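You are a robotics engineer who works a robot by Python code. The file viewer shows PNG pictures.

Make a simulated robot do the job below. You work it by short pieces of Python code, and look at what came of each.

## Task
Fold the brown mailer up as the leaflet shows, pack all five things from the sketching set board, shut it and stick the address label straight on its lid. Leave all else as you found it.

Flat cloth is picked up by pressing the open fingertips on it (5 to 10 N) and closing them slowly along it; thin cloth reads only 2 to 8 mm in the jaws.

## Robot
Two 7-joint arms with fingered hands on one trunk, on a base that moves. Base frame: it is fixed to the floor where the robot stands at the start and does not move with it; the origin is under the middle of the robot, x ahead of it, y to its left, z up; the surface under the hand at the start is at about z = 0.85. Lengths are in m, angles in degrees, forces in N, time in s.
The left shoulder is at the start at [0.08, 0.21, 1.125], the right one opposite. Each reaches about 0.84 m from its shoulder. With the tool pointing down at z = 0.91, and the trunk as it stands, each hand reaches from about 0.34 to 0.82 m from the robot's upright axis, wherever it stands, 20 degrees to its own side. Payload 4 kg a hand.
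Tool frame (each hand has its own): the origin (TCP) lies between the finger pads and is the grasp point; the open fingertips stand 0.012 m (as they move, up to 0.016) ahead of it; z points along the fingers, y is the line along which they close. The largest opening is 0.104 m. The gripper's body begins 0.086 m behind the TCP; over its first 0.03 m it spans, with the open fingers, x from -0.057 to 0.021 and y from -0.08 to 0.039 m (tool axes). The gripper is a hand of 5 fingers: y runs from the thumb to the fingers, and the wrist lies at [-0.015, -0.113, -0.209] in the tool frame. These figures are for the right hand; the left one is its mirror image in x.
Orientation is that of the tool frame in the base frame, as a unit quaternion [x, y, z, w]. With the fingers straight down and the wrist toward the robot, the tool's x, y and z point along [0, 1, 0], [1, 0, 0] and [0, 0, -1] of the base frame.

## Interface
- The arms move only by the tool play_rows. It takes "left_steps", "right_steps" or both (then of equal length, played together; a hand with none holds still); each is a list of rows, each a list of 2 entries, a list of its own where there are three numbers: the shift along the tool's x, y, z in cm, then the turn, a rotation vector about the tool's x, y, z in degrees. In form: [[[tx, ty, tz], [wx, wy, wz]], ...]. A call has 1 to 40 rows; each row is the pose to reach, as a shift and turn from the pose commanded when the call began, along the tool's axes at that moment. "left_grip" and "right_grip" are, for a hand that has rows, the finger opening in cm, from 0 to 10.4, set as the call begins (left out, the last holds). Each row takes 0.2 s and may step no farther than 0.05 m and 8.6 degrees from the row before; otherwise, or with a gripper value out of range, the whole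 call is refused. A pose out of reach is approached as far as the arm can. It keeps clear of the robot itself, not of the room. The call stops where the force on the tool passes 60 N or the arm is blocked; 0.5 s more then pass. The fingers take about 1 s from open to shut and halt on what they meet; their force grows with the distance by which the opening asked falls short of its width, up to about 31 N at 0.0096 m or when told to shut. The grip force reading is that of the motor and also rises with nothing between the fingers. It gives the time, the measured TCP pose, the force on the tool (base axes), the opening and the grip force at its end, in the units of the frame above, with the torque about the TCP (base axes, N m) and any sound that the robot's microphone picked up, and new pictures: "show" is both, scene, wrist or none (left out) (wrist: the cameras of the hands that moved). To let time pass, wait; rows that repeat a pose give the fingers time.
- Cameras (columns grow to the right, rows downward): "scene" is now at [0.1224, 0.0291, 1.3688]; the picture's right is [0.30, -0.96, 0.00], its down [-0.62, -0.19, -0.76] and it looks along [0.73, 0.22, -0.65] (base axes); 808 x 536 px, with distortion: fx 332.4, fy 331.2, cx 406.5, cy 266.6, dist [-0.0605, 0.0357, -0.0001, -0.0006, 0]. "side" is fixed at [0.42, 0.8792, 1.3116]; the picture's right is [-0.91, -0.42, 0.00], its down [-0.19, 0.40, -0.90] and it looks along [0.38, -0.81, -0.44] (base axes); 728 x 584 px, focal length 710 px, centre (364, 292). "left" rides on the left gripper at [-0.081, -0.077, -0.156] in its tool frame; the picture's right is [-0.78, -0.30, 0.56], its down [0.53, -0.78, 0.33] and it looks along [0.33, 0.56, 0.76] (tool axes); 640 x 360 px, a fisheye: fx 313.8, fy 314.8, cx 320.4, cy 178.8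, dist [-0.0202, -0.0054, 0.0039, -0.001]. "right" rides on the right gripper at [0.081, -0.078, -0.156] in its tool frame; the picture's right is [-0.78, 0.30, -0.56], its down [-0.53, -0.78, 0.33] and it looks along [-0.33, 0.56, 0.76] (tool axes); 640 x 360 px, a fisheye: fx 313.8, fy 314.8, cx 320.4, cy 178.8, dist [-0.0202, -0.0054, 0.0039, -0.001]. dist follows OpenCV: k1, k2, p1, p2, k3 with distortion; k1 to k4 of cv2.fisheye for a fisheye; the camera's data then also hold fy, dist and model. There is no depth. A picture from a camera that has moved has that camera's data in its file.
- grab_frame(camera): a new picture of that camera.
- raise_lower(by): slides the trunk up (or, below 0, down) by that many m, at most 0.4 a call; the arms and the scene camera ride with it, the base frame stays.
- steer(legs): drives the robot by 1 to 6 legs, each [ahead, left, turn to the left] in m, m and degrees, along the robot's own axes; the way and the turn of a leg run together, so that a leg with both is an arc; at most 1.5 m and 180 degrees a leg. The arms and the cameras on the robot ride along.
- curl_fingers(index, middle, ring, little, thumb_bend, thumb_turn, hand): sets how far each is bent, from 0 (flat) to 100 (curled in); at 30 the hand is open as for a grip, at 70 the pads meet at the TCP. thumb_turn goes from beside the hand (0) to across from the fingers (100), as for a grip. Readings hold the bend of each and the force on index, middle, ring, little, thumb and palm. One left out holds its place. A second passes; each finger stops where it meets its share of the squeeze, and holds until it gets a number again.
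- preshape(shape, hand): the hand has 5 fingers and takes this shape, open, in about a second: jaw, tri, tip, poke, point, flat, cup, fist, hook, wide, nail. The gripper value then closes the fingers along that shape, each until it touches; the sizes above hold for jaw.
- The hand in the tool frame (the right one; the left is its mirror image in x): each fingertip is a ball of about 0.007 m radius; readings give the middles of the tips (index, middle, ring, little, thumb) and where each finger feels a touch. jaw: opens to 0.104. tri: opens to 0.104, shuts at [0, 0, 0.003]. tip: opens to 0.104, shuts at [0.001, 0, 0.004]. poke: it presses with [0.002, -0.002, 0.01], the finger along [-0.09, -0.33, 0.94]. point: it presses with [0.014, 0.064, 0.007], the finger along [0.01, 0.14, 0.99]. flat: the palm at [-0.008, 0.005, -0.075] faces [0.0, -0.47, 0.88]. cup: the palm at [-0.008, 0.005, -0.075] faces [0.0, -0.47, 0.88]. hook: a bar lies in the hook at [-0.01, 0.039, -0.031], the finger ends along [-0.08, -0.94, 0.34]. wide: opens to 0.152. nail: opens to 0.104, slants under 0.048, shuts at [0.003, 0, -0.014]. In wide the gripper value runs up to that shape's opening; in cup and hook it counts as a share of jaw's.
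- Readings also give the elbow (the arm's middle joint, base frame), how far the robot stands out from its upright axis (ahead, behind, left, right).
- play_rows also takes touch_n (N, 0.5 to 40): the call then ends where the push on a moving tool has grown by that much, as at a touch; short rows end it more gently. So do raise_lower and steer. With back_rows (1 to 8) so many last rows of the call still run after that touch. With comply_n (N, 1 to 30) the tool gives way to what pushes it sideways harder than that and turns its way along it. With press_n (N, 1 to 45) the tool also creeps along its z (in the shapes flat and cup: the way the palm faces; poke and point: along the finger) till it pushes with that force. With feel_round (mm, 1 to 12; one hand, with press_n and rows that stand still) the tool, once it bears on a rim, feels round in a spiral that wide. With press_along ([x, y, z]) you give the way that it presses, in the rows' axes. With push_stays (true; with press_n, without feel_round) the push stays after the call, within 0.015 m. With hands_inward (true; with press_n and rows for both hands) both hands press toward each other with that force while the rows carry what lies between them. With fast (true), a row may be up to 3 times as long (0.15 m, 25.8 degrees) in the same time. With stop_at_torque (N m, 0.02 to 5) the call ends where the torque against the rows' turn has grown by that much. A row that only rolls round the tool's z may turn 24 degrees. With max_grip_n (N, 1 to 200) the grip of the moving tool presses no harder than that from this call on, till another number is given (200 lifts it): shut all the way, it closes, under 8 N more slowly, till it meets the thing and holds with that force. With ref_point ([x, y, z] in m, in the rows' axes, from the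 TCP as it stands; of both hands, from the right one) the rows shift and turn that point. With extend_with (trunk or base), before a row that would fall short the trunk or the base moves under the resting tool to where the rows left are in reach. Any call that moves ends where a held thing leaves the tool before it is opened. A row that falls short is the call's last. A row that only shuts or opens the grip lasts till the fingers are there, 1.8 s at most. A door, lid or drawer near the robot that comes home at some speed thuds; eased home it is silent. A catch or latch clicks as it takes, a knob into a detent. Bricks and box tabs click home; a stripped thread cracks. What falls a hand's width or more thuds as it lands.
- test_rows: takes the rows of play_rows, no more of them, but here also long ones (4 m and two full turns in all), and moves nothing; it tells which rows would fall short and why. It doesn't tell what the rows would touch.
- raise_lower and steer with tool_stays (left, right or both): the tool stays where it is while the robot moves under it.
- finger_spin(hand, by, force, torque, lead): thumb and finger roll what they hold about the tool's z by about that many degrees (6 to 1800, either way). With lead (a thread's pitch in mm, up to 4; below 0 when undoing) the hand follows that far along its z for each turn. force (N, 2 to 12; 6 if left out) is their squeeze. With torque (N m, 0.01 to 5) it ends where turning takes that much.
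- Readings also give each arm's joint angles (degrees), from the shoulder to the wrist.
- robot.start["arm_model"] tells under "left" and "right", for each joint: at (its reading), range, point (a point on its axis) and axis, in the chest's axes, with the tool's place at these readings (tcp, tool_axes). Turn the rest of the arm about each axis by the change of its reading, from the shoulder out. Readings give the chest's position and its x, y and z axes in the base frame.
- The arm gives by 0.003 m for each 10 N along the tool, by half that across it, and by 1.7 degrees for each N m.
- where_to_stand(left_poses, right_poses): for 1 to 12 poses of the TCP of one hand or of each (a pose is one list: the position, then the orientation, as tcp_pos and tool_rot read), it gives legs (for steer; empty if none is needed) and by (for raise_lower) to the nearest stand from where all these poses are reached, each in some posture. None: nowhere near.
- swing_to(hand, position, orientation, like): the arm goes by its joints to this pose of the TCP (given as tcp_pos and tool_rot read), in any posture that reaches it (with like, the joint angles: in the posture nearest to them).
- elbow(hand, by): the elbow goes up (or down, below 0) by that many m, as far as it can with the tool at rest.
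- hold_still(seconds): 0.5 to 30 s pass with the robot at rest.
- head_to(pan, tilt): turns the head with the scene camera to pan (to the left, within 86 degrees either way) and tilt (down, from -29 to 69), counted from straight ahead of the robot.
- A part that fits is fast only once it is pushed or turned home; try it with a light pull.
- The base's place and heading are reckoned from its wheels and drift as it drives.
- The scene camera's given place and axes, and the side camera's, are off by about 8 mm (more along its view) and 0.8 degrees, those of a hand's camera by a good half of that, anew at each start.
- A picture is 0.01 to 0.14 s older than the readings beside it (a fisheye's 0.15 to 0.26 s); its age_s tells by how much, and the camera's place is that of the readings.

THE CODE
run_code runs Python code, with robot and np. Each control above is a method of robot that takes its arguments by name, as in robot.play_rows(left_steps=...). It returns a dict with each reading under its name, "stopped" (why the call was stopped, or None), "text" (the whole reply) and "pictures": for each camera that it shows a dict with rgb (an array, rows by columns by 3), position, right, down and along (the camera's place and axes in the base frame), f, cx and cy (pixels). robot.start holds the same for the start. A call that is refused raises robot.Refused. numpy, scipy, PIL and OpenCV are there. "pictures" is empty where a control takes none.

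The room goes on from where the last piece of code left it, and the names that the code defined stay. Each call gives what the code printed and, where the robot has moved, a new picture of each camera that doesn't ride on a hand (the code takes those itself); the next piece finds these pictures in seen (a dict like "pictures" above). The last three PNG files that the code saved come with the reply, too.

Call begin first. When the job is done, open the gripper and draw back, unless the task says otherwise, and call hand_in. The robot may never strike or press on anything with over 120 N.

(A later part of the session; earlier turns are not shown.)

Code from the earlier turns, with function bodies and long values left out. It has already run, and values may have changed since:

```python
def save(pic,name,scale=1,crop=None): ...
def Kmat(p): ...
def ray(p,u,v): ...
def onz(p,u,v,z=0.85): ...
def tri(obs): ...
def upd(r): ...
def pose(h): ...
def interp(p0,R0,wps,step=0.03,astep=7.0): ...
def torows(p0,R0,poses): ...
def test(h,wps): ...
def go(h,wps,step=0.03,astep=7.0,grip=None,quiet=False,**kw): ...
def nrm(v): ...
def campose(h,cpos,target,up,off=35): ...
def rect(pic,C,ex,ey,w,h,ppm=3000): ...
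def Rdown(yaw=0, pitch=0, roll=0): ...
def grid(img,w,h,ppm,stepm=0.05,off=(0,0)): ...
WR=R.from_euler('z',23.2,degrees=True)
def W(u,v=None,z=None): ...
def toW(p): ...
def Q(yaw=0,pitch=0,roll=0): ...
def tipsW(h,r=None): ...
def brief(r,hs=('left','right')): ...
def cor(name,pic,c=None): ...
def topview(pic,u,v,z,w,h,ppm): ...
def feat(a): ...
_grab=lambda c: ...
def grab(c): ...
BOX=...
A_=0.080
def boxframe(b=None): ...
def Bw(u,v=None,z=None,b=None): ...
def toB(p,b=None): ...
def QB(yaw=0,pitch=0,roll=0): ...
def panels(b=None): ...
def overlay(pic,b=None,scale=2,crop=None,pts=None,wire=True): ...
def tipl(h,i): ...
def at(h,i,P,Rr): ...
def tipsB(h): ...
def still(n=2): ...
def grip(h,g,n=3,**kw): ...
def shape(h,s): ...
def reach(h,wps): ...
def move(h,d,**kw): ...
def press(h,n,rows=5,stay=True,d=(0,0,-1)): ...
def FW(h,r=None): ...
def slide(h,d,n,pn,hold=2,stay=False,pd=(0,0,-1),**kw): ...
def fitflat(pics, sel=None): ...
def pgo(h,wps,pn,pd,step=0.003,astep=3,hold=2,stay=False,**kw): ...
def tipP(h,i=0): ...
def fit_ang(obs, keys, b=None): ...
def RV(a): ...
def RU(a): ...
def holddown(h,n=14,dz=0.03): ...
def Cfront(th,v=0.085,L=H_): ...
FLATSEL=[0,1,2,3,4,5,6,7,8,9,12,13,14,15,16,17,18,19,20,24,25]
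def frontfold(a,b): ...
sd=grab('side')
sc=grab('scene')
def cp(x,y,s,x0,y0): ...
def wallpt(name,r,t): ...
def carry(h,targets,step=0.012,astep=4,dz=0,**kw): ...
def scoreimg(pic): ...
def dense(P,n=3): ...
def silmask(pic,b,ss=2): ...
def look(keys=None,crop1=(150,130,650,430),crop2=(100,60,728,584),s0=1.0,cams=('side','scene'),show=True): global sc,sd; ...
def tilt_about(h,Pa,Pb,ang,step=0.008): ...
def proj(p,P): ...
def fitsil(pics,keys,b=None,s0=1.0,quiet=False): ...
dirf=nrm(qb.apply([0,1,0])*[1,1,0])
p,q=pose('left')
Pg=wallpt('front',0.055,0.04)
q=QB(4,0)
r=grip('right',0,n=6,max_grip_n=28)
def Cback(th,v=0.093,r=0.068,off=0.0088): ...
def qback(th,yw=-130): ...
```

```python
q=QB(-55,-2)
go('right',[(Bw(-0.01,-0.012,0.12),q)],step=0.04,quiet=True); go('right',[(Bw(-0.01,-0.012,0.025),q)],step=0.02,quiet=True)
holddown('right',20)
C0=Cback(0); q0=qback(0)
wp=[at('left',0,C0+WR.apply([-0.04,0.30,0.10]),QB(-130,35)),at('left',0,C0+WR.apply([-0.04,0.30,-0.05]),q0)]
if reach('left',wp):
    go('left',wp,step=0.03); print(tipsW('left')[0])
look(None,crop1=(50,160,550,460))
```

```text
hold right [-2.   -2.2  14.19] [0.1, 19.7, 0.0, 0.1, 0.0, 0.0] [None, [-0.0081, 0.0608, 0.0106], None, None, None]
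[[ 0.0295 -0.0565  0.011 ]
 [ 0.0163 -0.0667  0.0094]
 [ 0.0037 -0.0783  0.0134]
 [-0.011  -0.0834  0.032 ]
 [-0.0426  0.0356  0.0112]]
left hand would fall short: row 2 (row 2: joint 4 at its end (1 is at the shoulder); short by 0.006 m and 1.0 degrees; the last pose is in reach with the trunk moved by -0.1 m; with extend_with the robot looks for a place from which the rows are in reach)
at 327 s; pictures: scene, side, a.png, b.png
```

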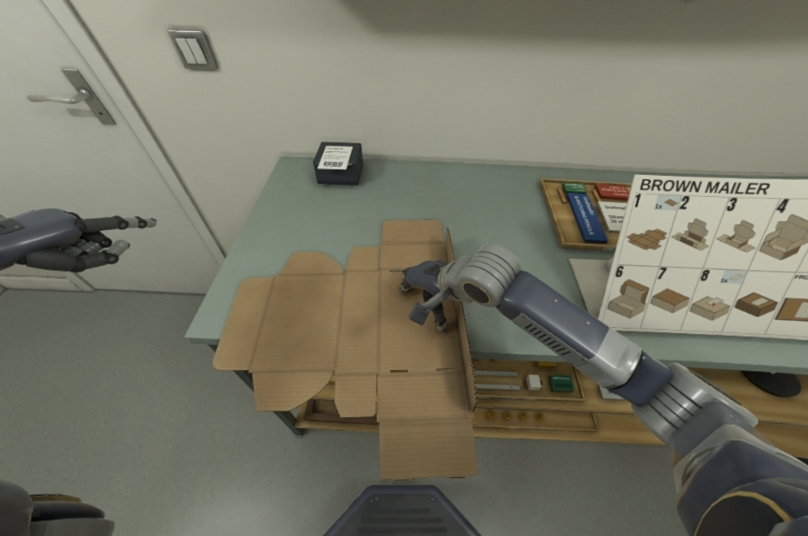

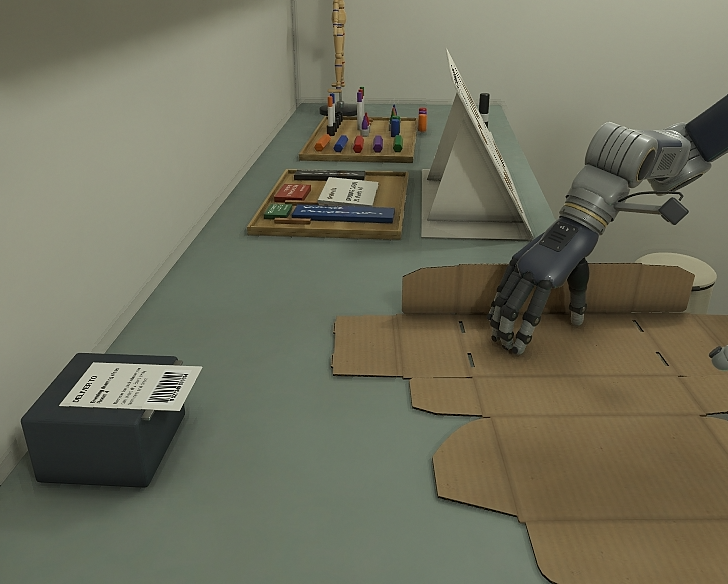

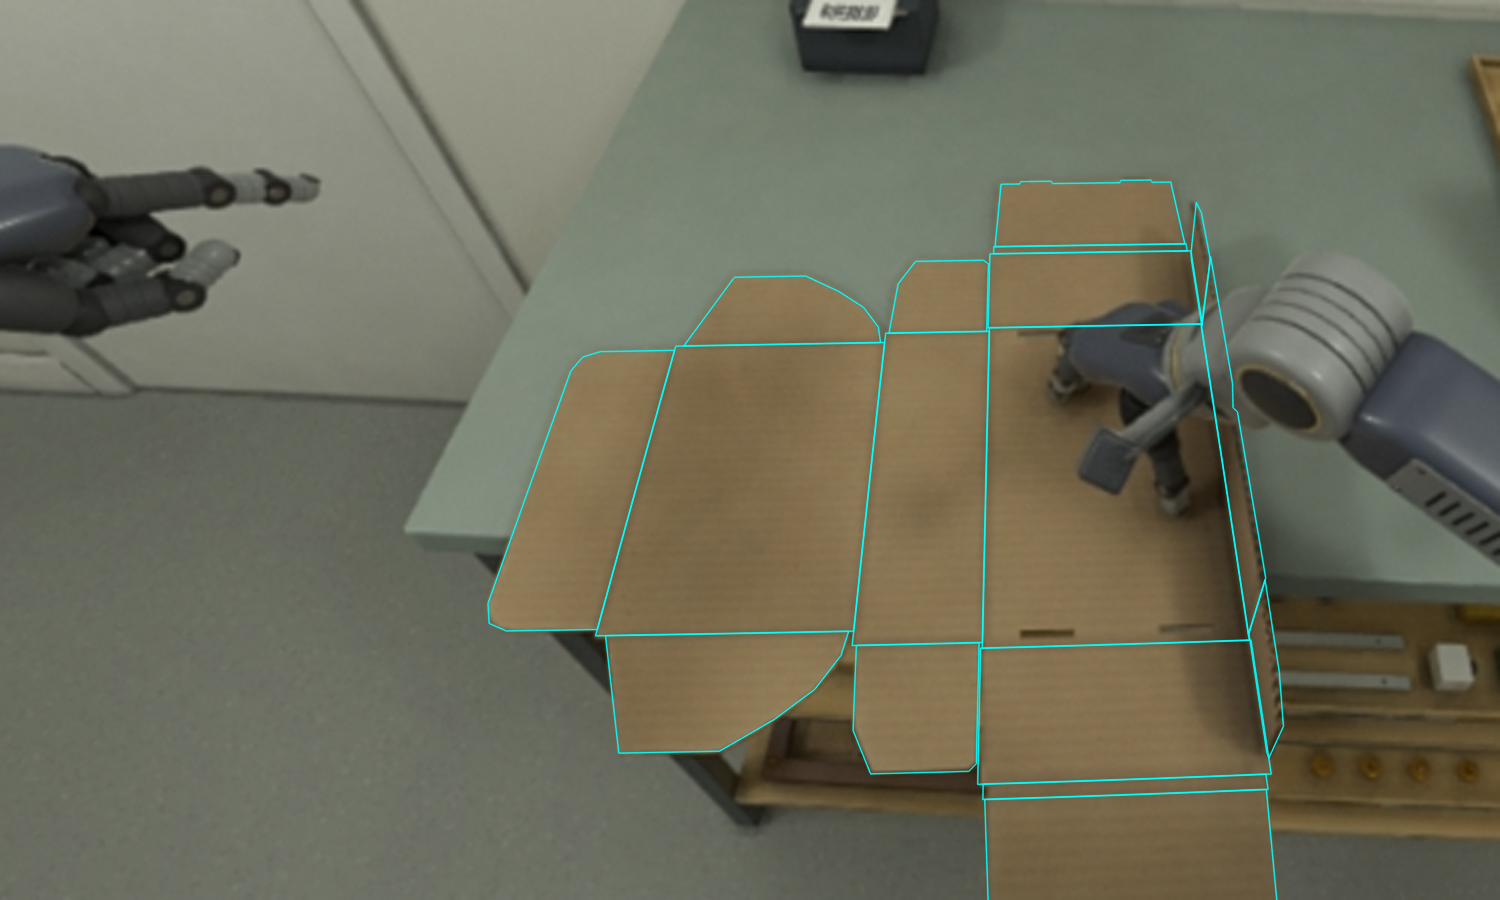

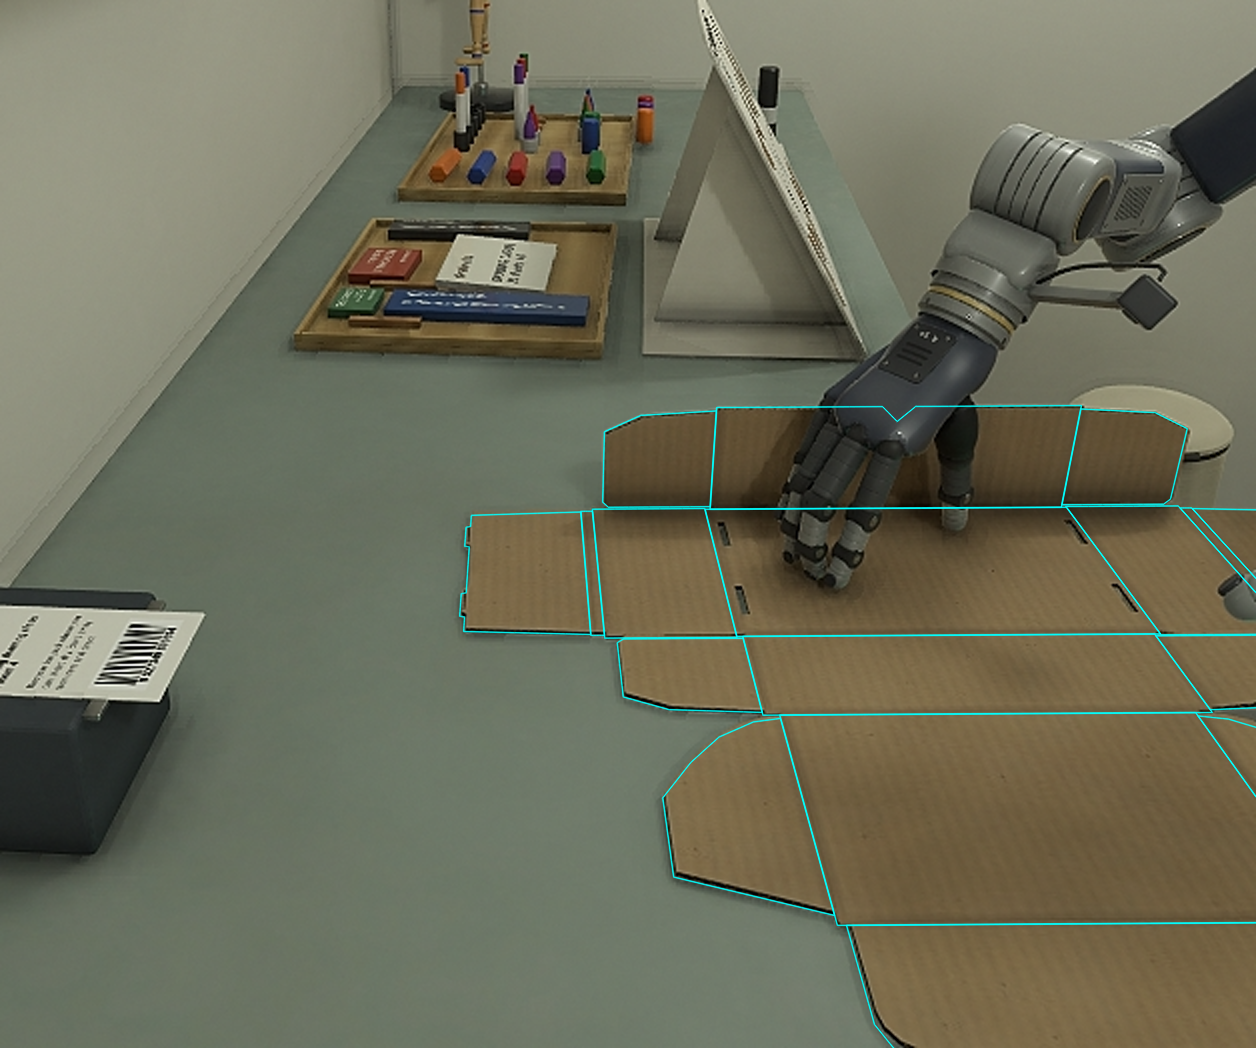

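```python
def balance(h,deg,n):
    k=max(1,int(abs(deg))); 
    r=upd(robot.play_rows(**{h+'_steps':[[[0,0,0],[-deg*i/k,0,0]] for i in range(1,k+1)]+[[[0,0,0],[-deg,0,0]]]*3},press_n=n,push_stays=True)); print('bal',FW(h),r[h+'_finger forces'])
balance('right',3.5,20)
wp=[at('left',0,W(-0.24,0.37,0.10),QB(-130,35)),at('left',0,W(-0.24,0.37,-0.05),q0),at('left',0,C0+WR.apply([-0.02,0.0,-0.042]),q0),at('left',0,C0+WR.apply([0,0.0,-0.03]),q0)]
if reach('left',wp):
    go('left',wp[:2],step=0.03); print(tipsW('left')[0]); go('left',wp[2:],step=0.02,touch_n=6); print(tipsB('left')[0])
look(None,crop1=(50,160,550,530))
```

```text
bal [ 1.54  0.37 19.3 ] [0.6, 7.8, 0.0, 0.0, 11.9, 0.0]
left hand would fall short: row 1, 2 (row 1: joint 1, 6 at its end (1 is at the shoulder); short by 0.02 m and 2.0 degrees; another posture of the arm reaches the last pose; with extend_with the robot looks for a place from which the rows are in reach)
at 331 s; pictures: scene, side, a.png, b.png
```

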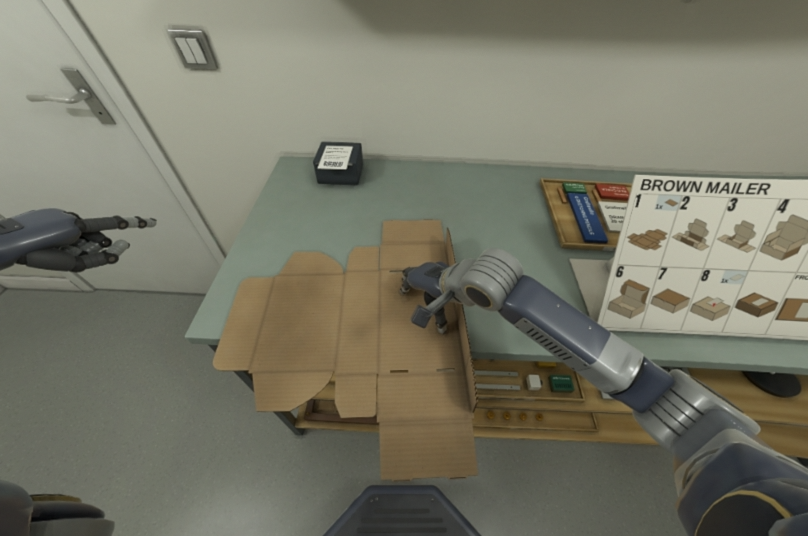

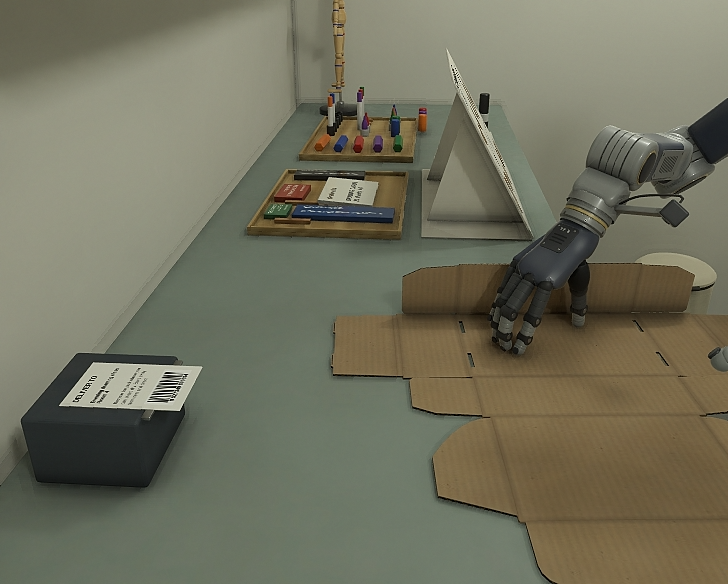

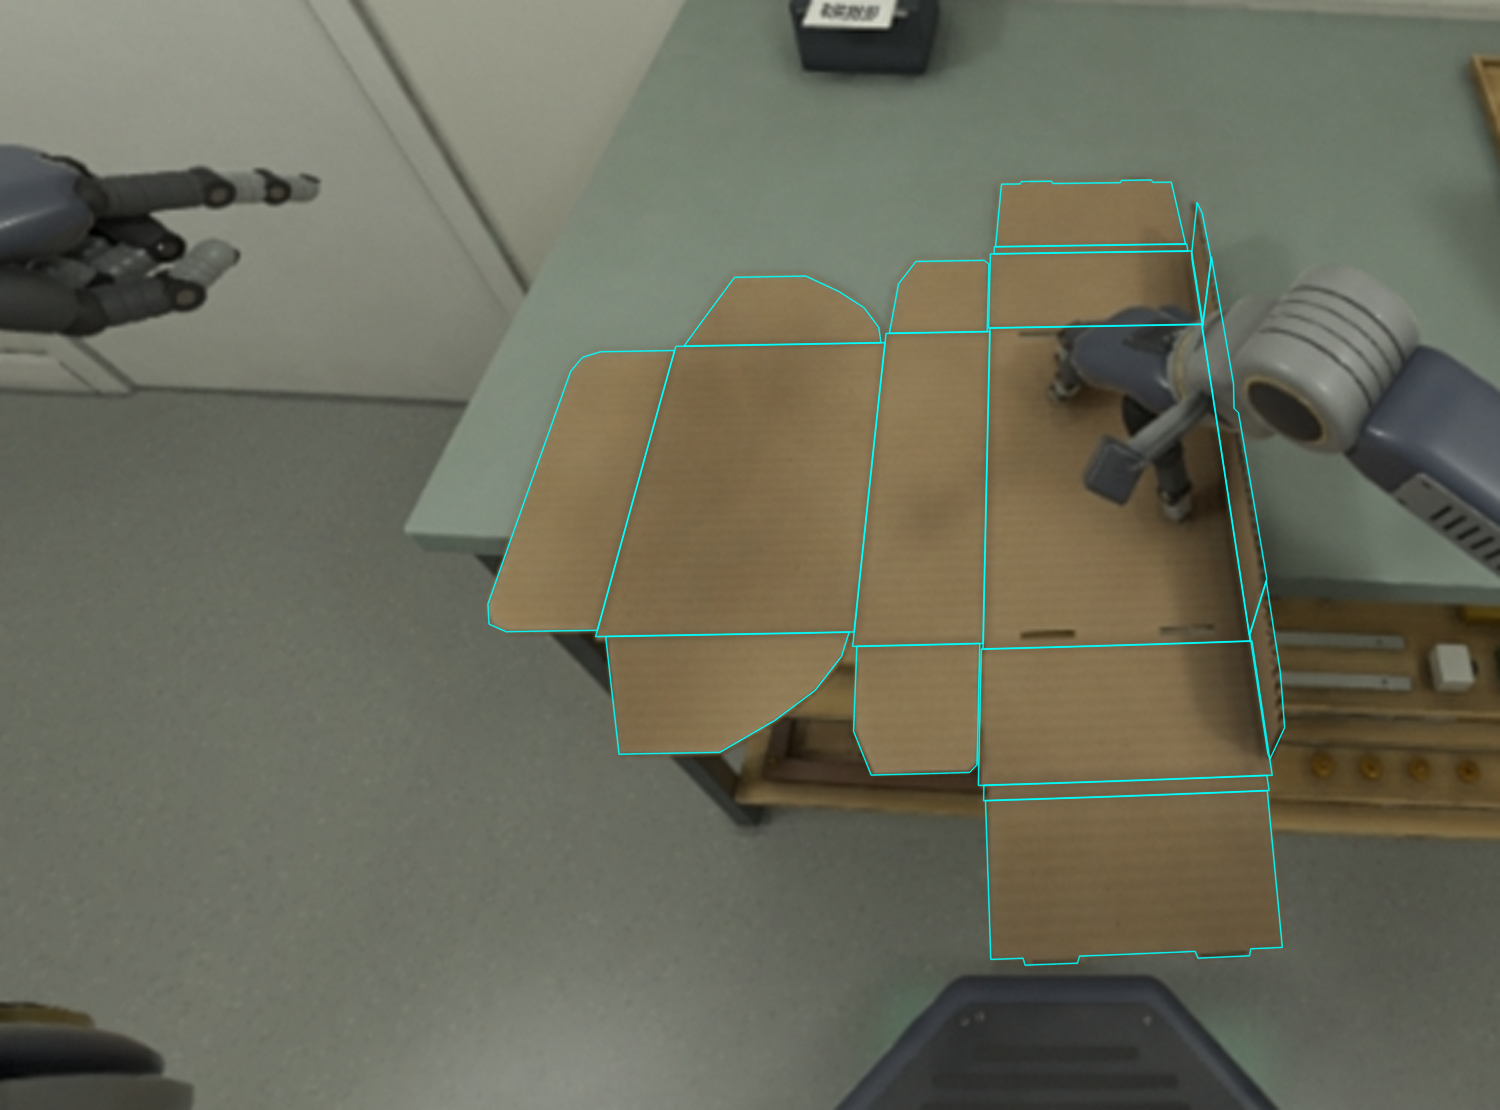

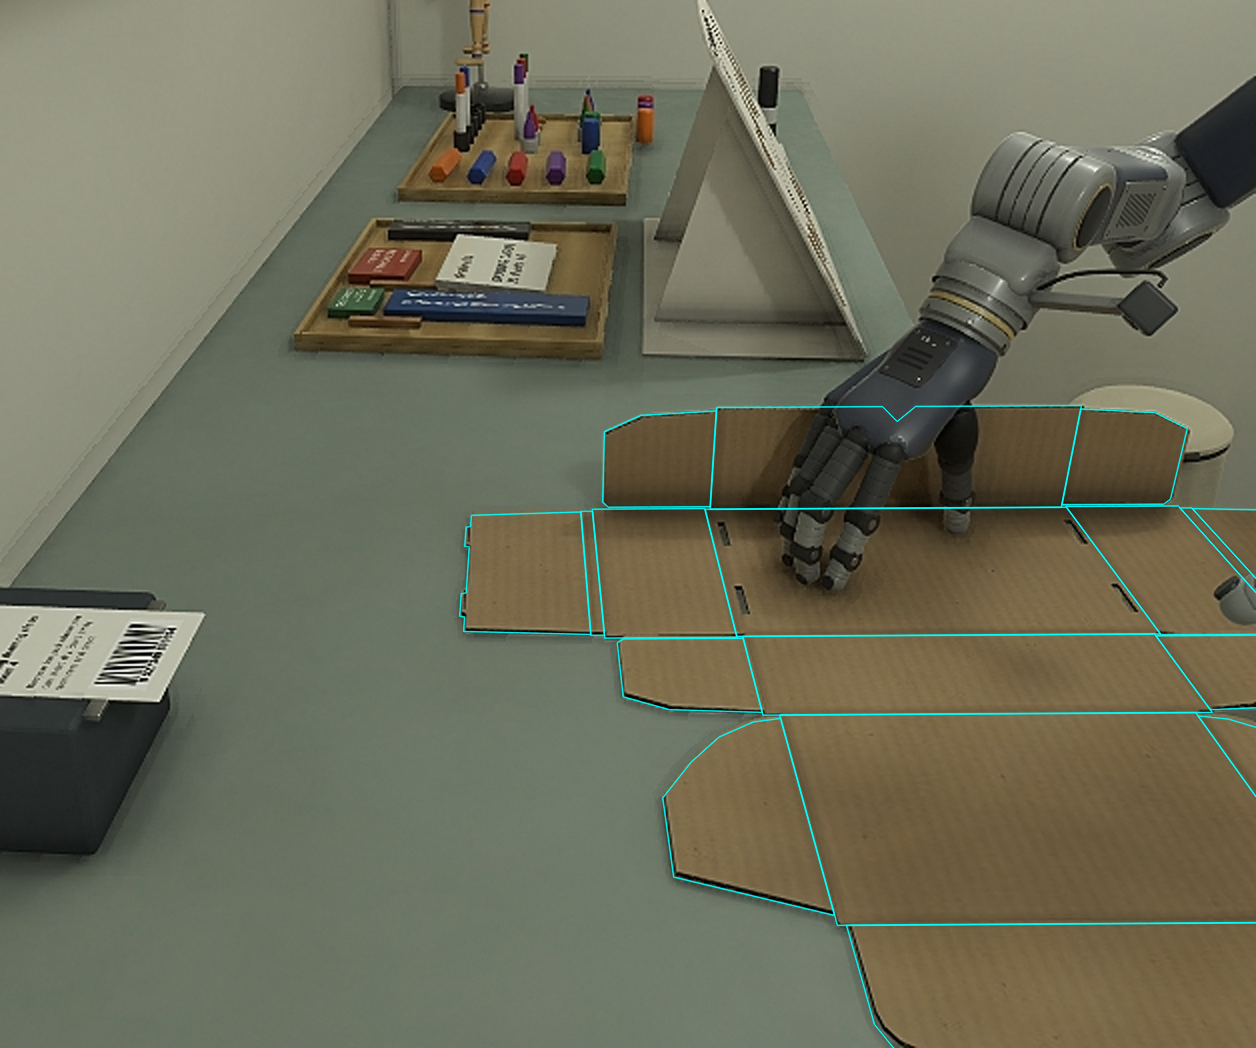

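```python
done=False
for yw,uu,vv in ((-115,-0.235,0.36),(-105,-0.235,0.36),(-120,-0.22,0.40),(-110,-0.21,0.42)):
    wp=[at('left',0,W(uu,vv,0.10),QB(yw,40)),at('left',0,W(uu,vv,-0.05),QB(yw,55)),at('left',0,C0+WR.apply([-0.02,0.0,-0.042]),q0),at('left',0,C0+WR.apply([0,0.0,-0.03]),q0)]
    if reach('left',wp+[at('left',0,Cback(t),qback(t)) for t in (0,30,60,90,128)]):
        print(yw,uu,vv); go('left',wp[:2],step=0.03); print(tipsW('left')[0]); go('left',wp[2:],step=0.02,touch_n=6); print(tipsB('left')[0]); break
sc=grab('scene'); save(sc,'a',3,(50,160,550,530)); save(grab('left'),'b',2)
```

```text
-115 -0.235 0.36
t=338.0 stop=None
 left: tcpW=[-0.2654  0.3824 -0.1193] F=[0.2 0.6 0.3] w=0.037 ff=[0.0, 0.0, 0.0, 0.0, 0.1, 0.0] q=[82, 4, 9, 52, 78, -111, -125] elW=[-0.48  0.23  0.06]
[-0.233   0.3584 -0.0509]
t=348.3 stop=None
 left: tcpW=[-0.2113  0.165  -0.1051] F=[-0.3 -0.2 -0.6] w=0.037 ff=[0.1, 0.0, 0.1, 0.1, 0.0, 0.0] q=[73, -21, -13, 74, 82, -96, -126] elW=[-0.52  0.11  0.08]
[ 0.1488  0.0941 -0.0384]
at 350 s; pictures: scene, side, a.png, b.png
```

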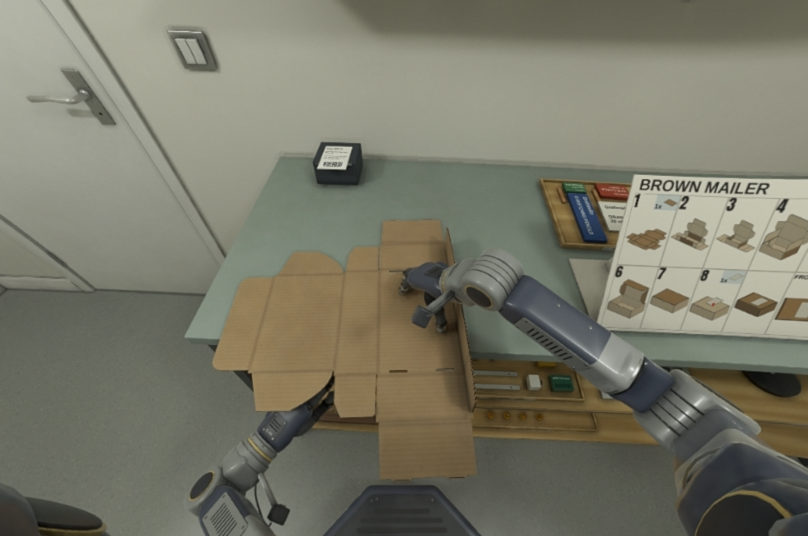

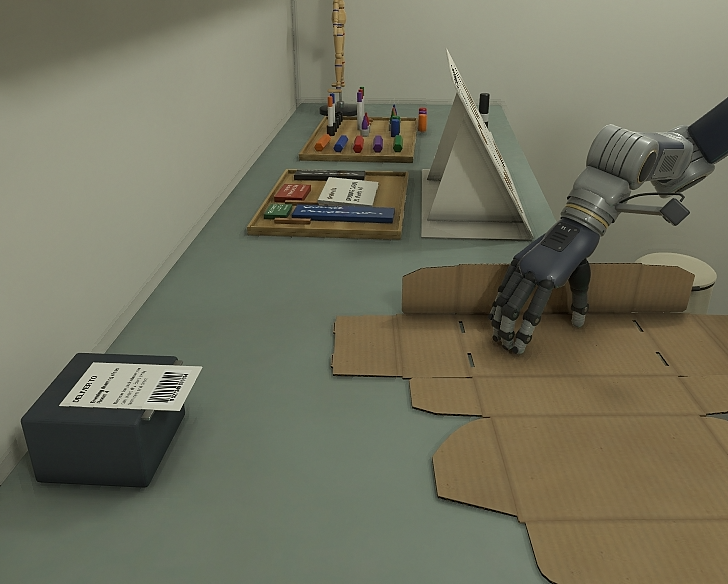

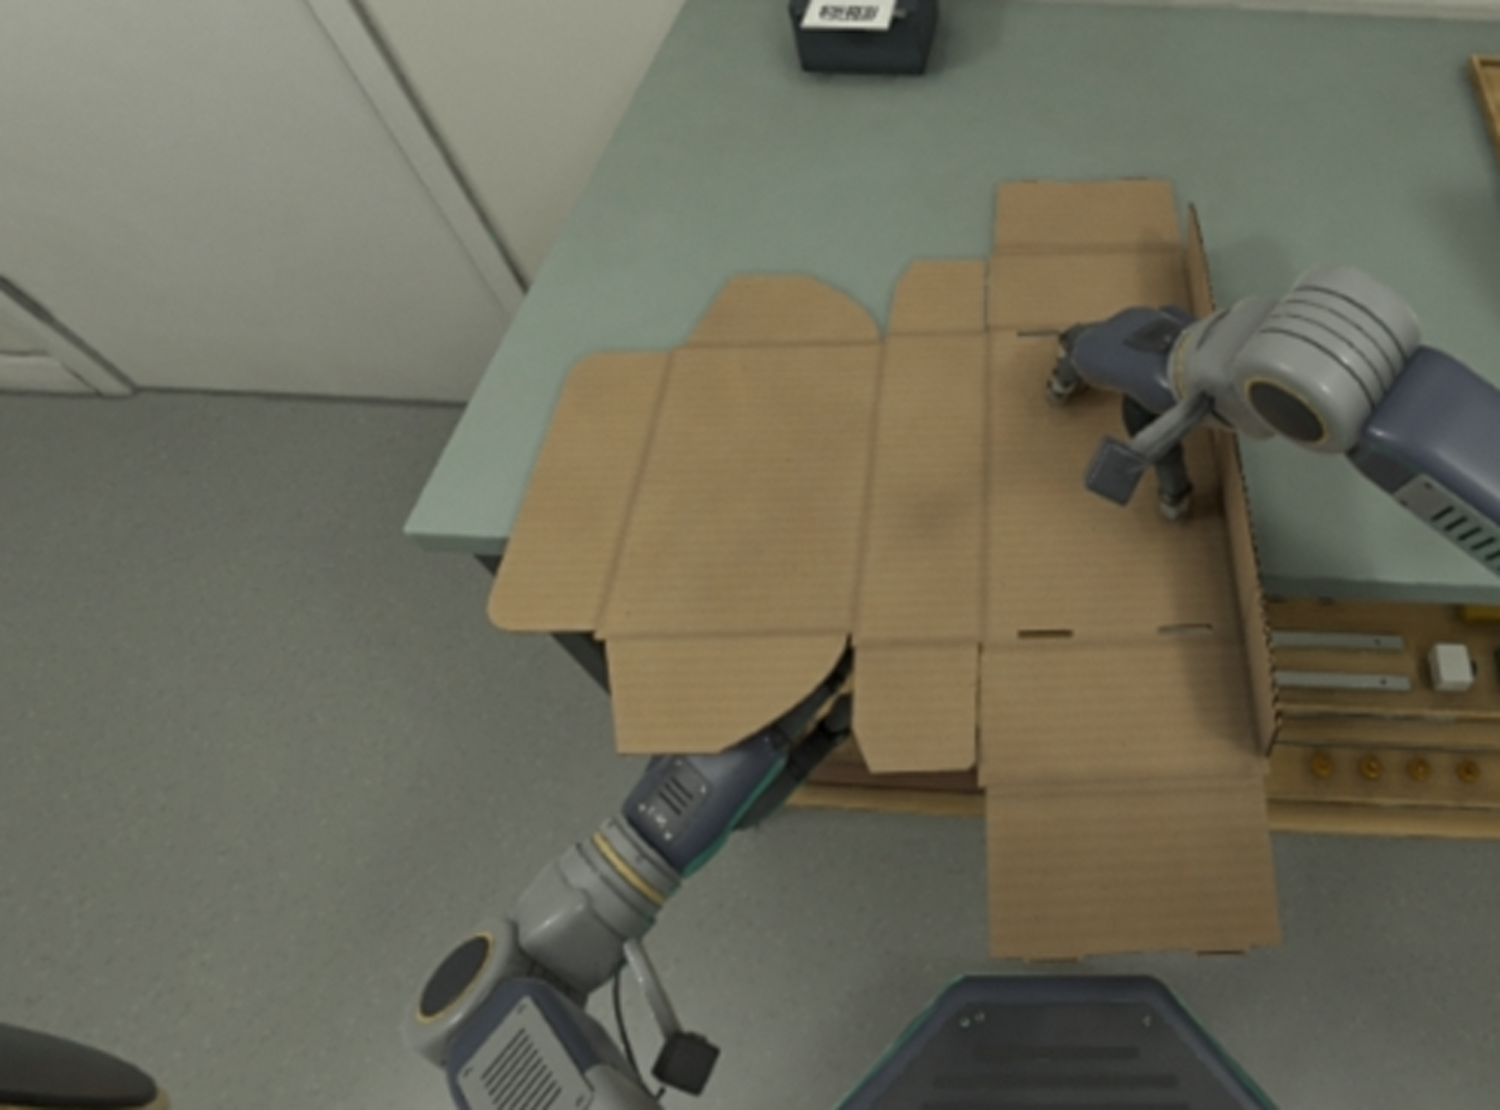

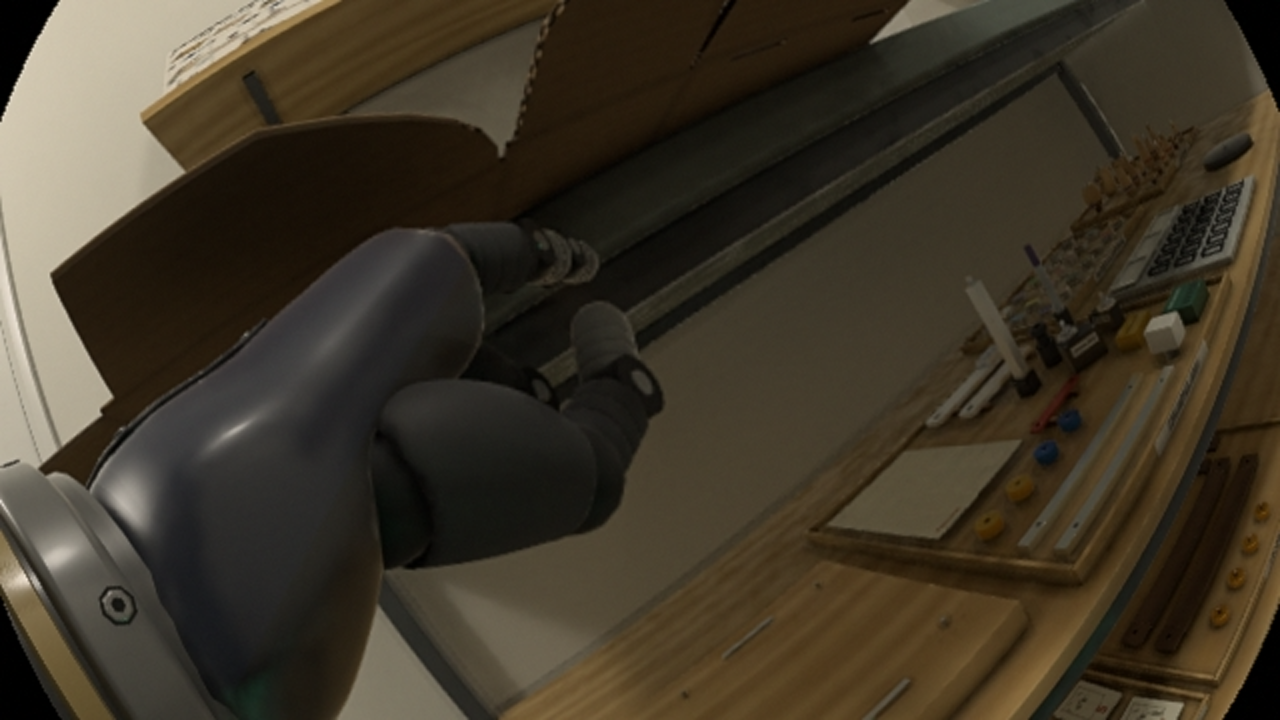

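```python
def backfold(a,b,v=0.093,r_=0.068):
    r=go('left',[at('left',0,Cback(t,v,r_),qback(t)) for t in np.linspace(a,b,int(abs(b-a)/6)+2)],step=0.008,astep=4,quiet=True); st=r['stopped']
    r=upd(robot.play_rows(left_steps=still(3))); print(b,tipsB('left')[0],FW('left'),r['left_finger forces'],st,'| R',FW('right'),r['right_finger forces'])
backfold(0,15); backfold(15,32); backfold(32,50)
BOX['back']=50
look(['u','v','yaw','back','lid'],crop1=(150,100,650,500))
```

```text
15 [ 0.1511  0.0935 -0.0001] [ 0.64  1.59 -2.93] [1.9, 0.1, 0.0, 0.1, 0.0, 0.0] None | R [-2.39 -2.24 20.82] [0.1, 9.2, 0.0, 0.0, 11.5, 0.0]
32 [0.1422 0.0911 0.0348] [ 0.33  1.75 -4.66] [3.8, 0.0, 0.1, 0.0, 0.0, 0.0] None | R [-2.15 -2.03 20.78] [0.1, 9.0, 0.0, 0.1, 11.6, 0.0]
50 [0.1308 0.0937 0.0416] [ 0.67  3.8  -2.55] [4.0, 0.0, 0.0, 0.0, 0.1, 0.0] None | R [-2.24 -2.49 20.73] [0.2, 8.8, 0.0, 0.0, 11.6, 0.0]
sil {'u': -0.0909, 'v': -0.0136, 'yaw': 91.6, 'back': 50.0, 'lid': -3.8}
at 361 s; pictures: scene, side, a.png, b.png
```

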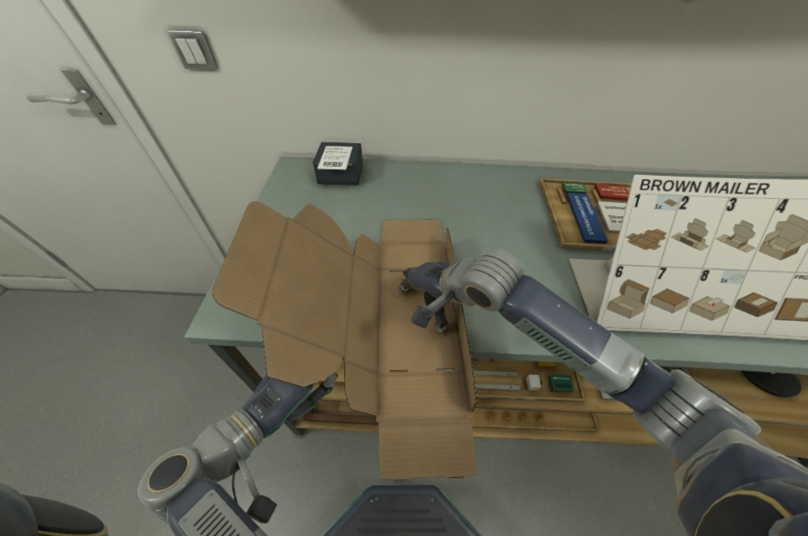

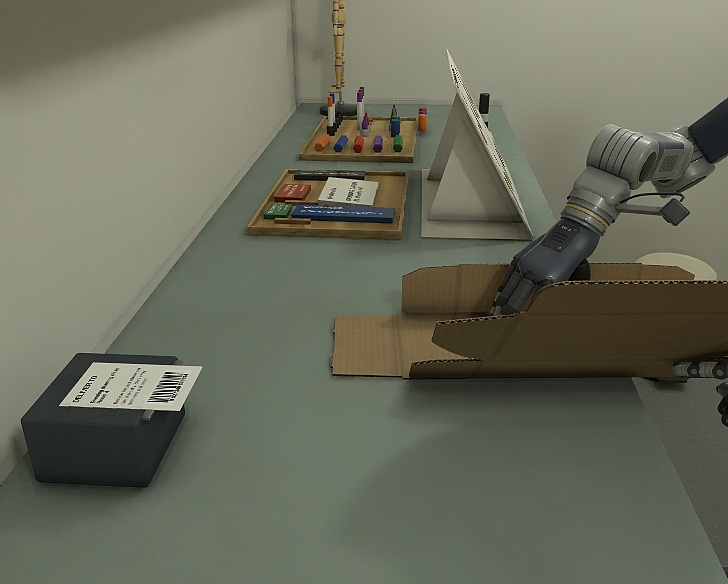

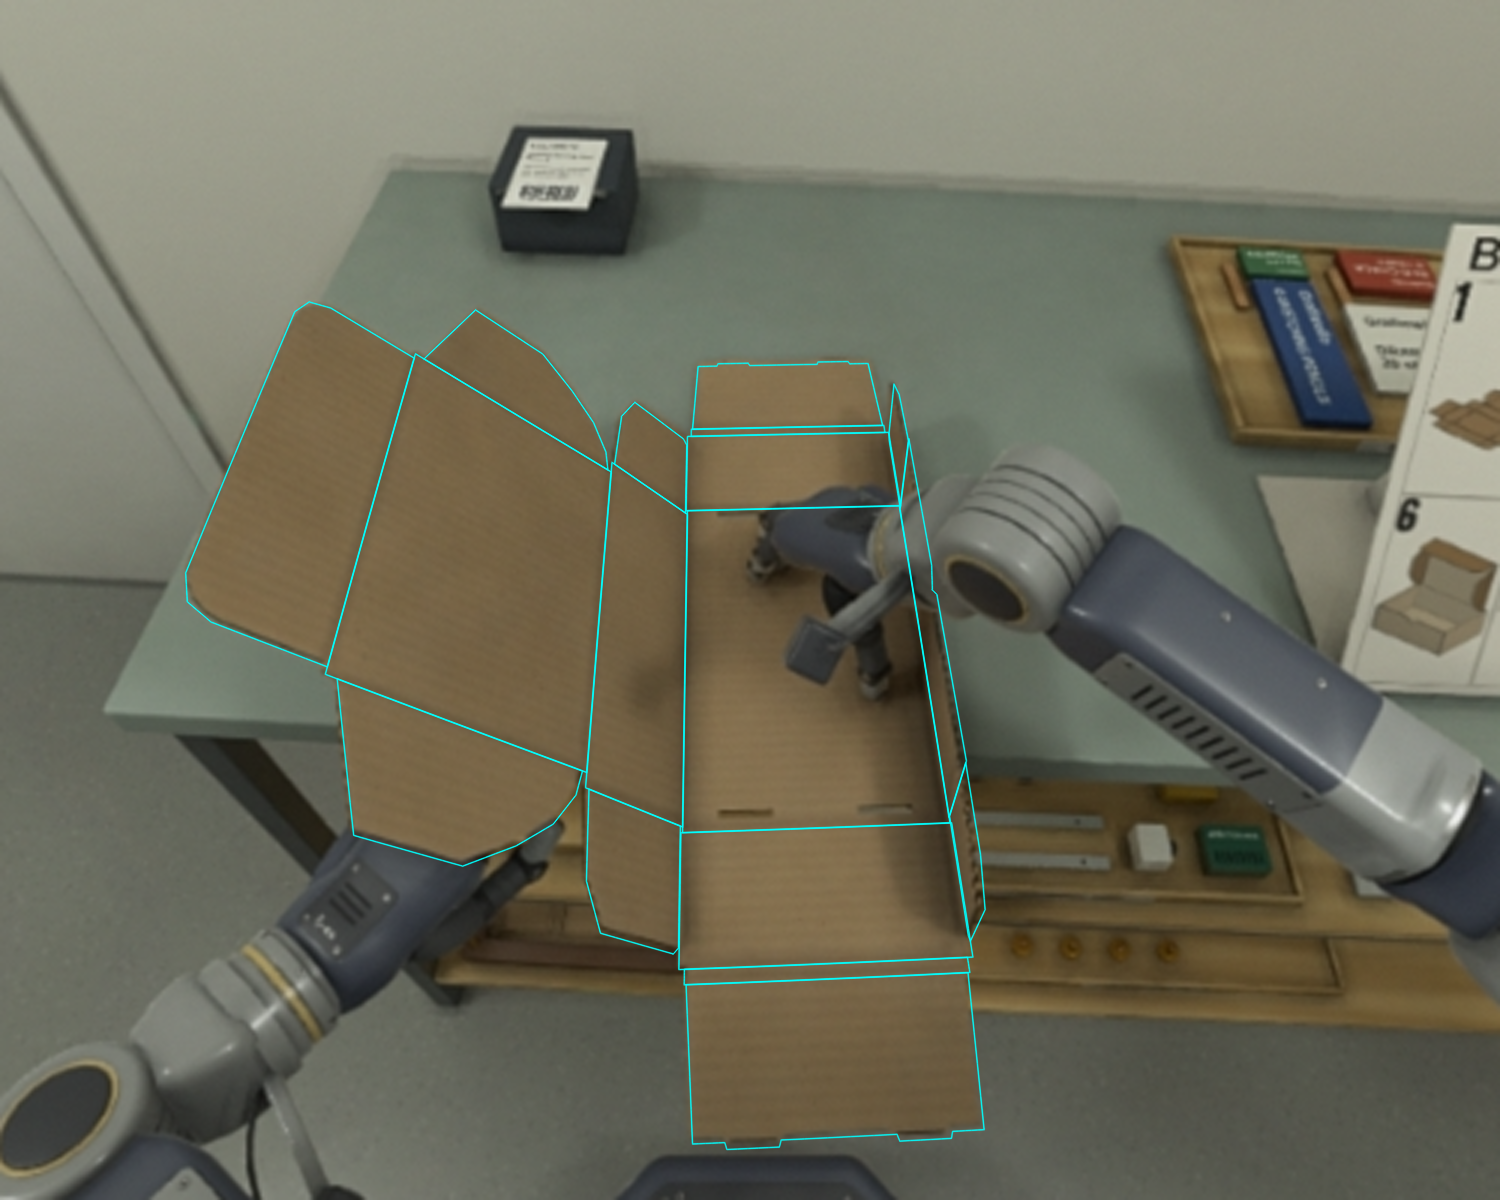

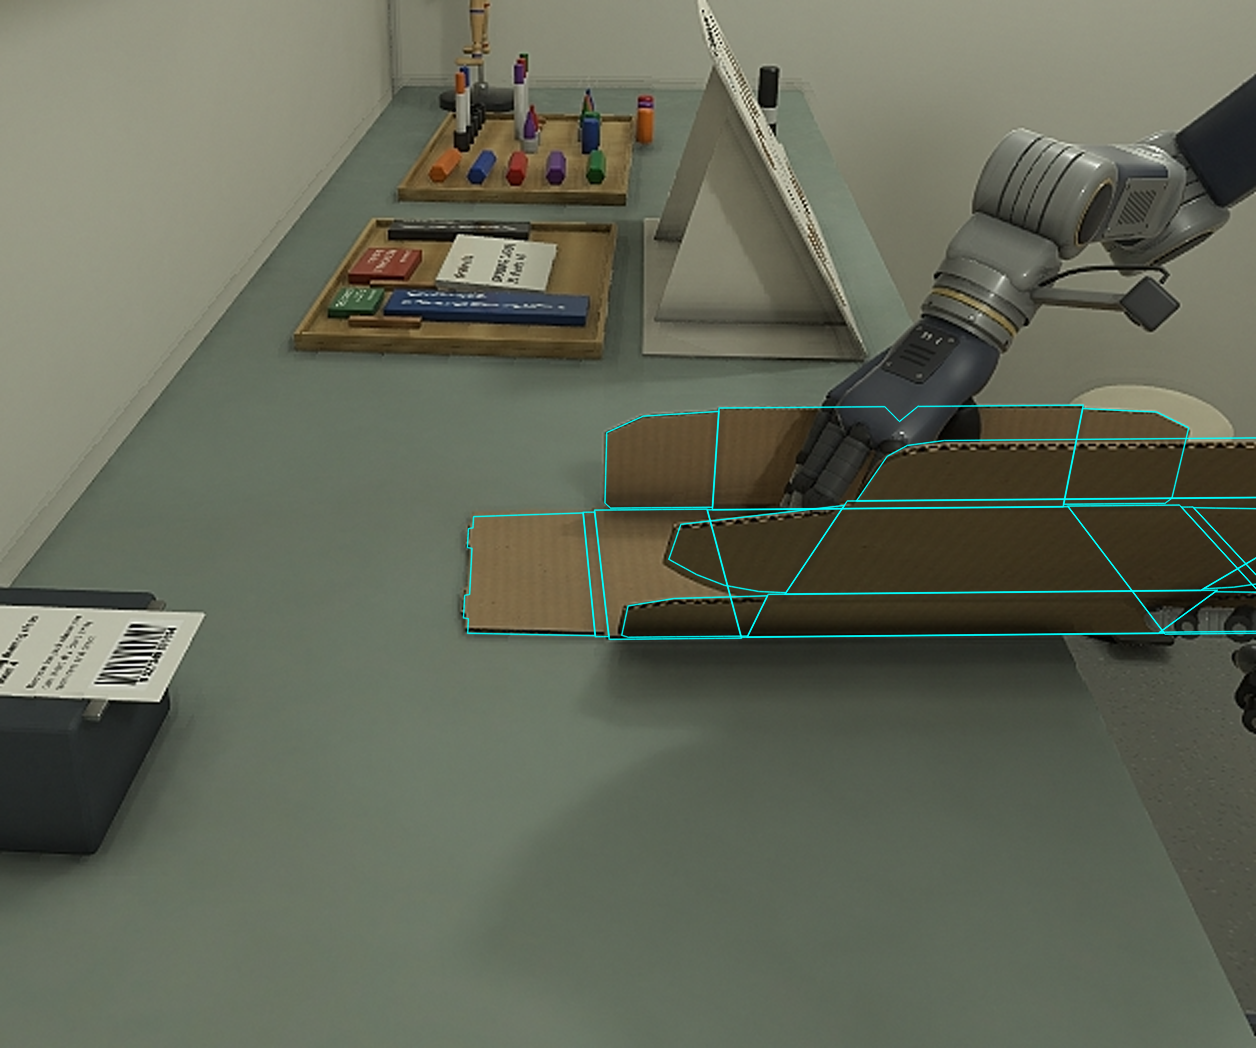

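```python
backfold(52,75); backfold(77,98)
BOX['back']=98; look(['back','lid'],crop1=(150,100,650,500),show=False); a1=overlay(sc,scale=2,crop=(200,100,600,500))
backfold(92,45)
upd(robot.hold_still(seconds=1.5))
BOX['back']=62; look(['u','v','yaw','back','lid'],show=False); a2=overlay(sc,scale=2,crop=(200,100,600,500))
save(np.hstack([a1,a2]),'a')
```

```text
75 [0.1091 0.0889 0.0755] [2.12 4.55 3.51] [13.2, 0.0, 0.1, 0.0, 0.0, 0.0] None | R [-1.85 -2.38 20.97] [0.0, 9.6, 0.0, 0.1, 11.1, 0.0]
98 [0.0748 0.0885 0.0746] [4.06 1.76 6.04] [10.4, 0.1, 0.0, 0.0, 0.0, 0.0] None | R [-1.05 -1.53 20.73] [0.1, 9.1, 0.1, 0.0, 11.5, 0.1]
sil {'back': 101.8, 'lid': -3.4}
45 [0.1427 0.0918 0.0467] [3.27 7.7  8.29] [13.7, 0.0, 0.1, 0.1, 0.0, 0.0] None | R [-1.52 -2.43 20.18] [0.0, 9.6, 0.0, 0.1, 10.4, 0.0]
sil {'u': -0.0899, 'v': -0.0136, 'yaw': 91.6, 'back': 42.5, 'lid': 1.5}
at 375 s; pictures: scene, side, a.png
```

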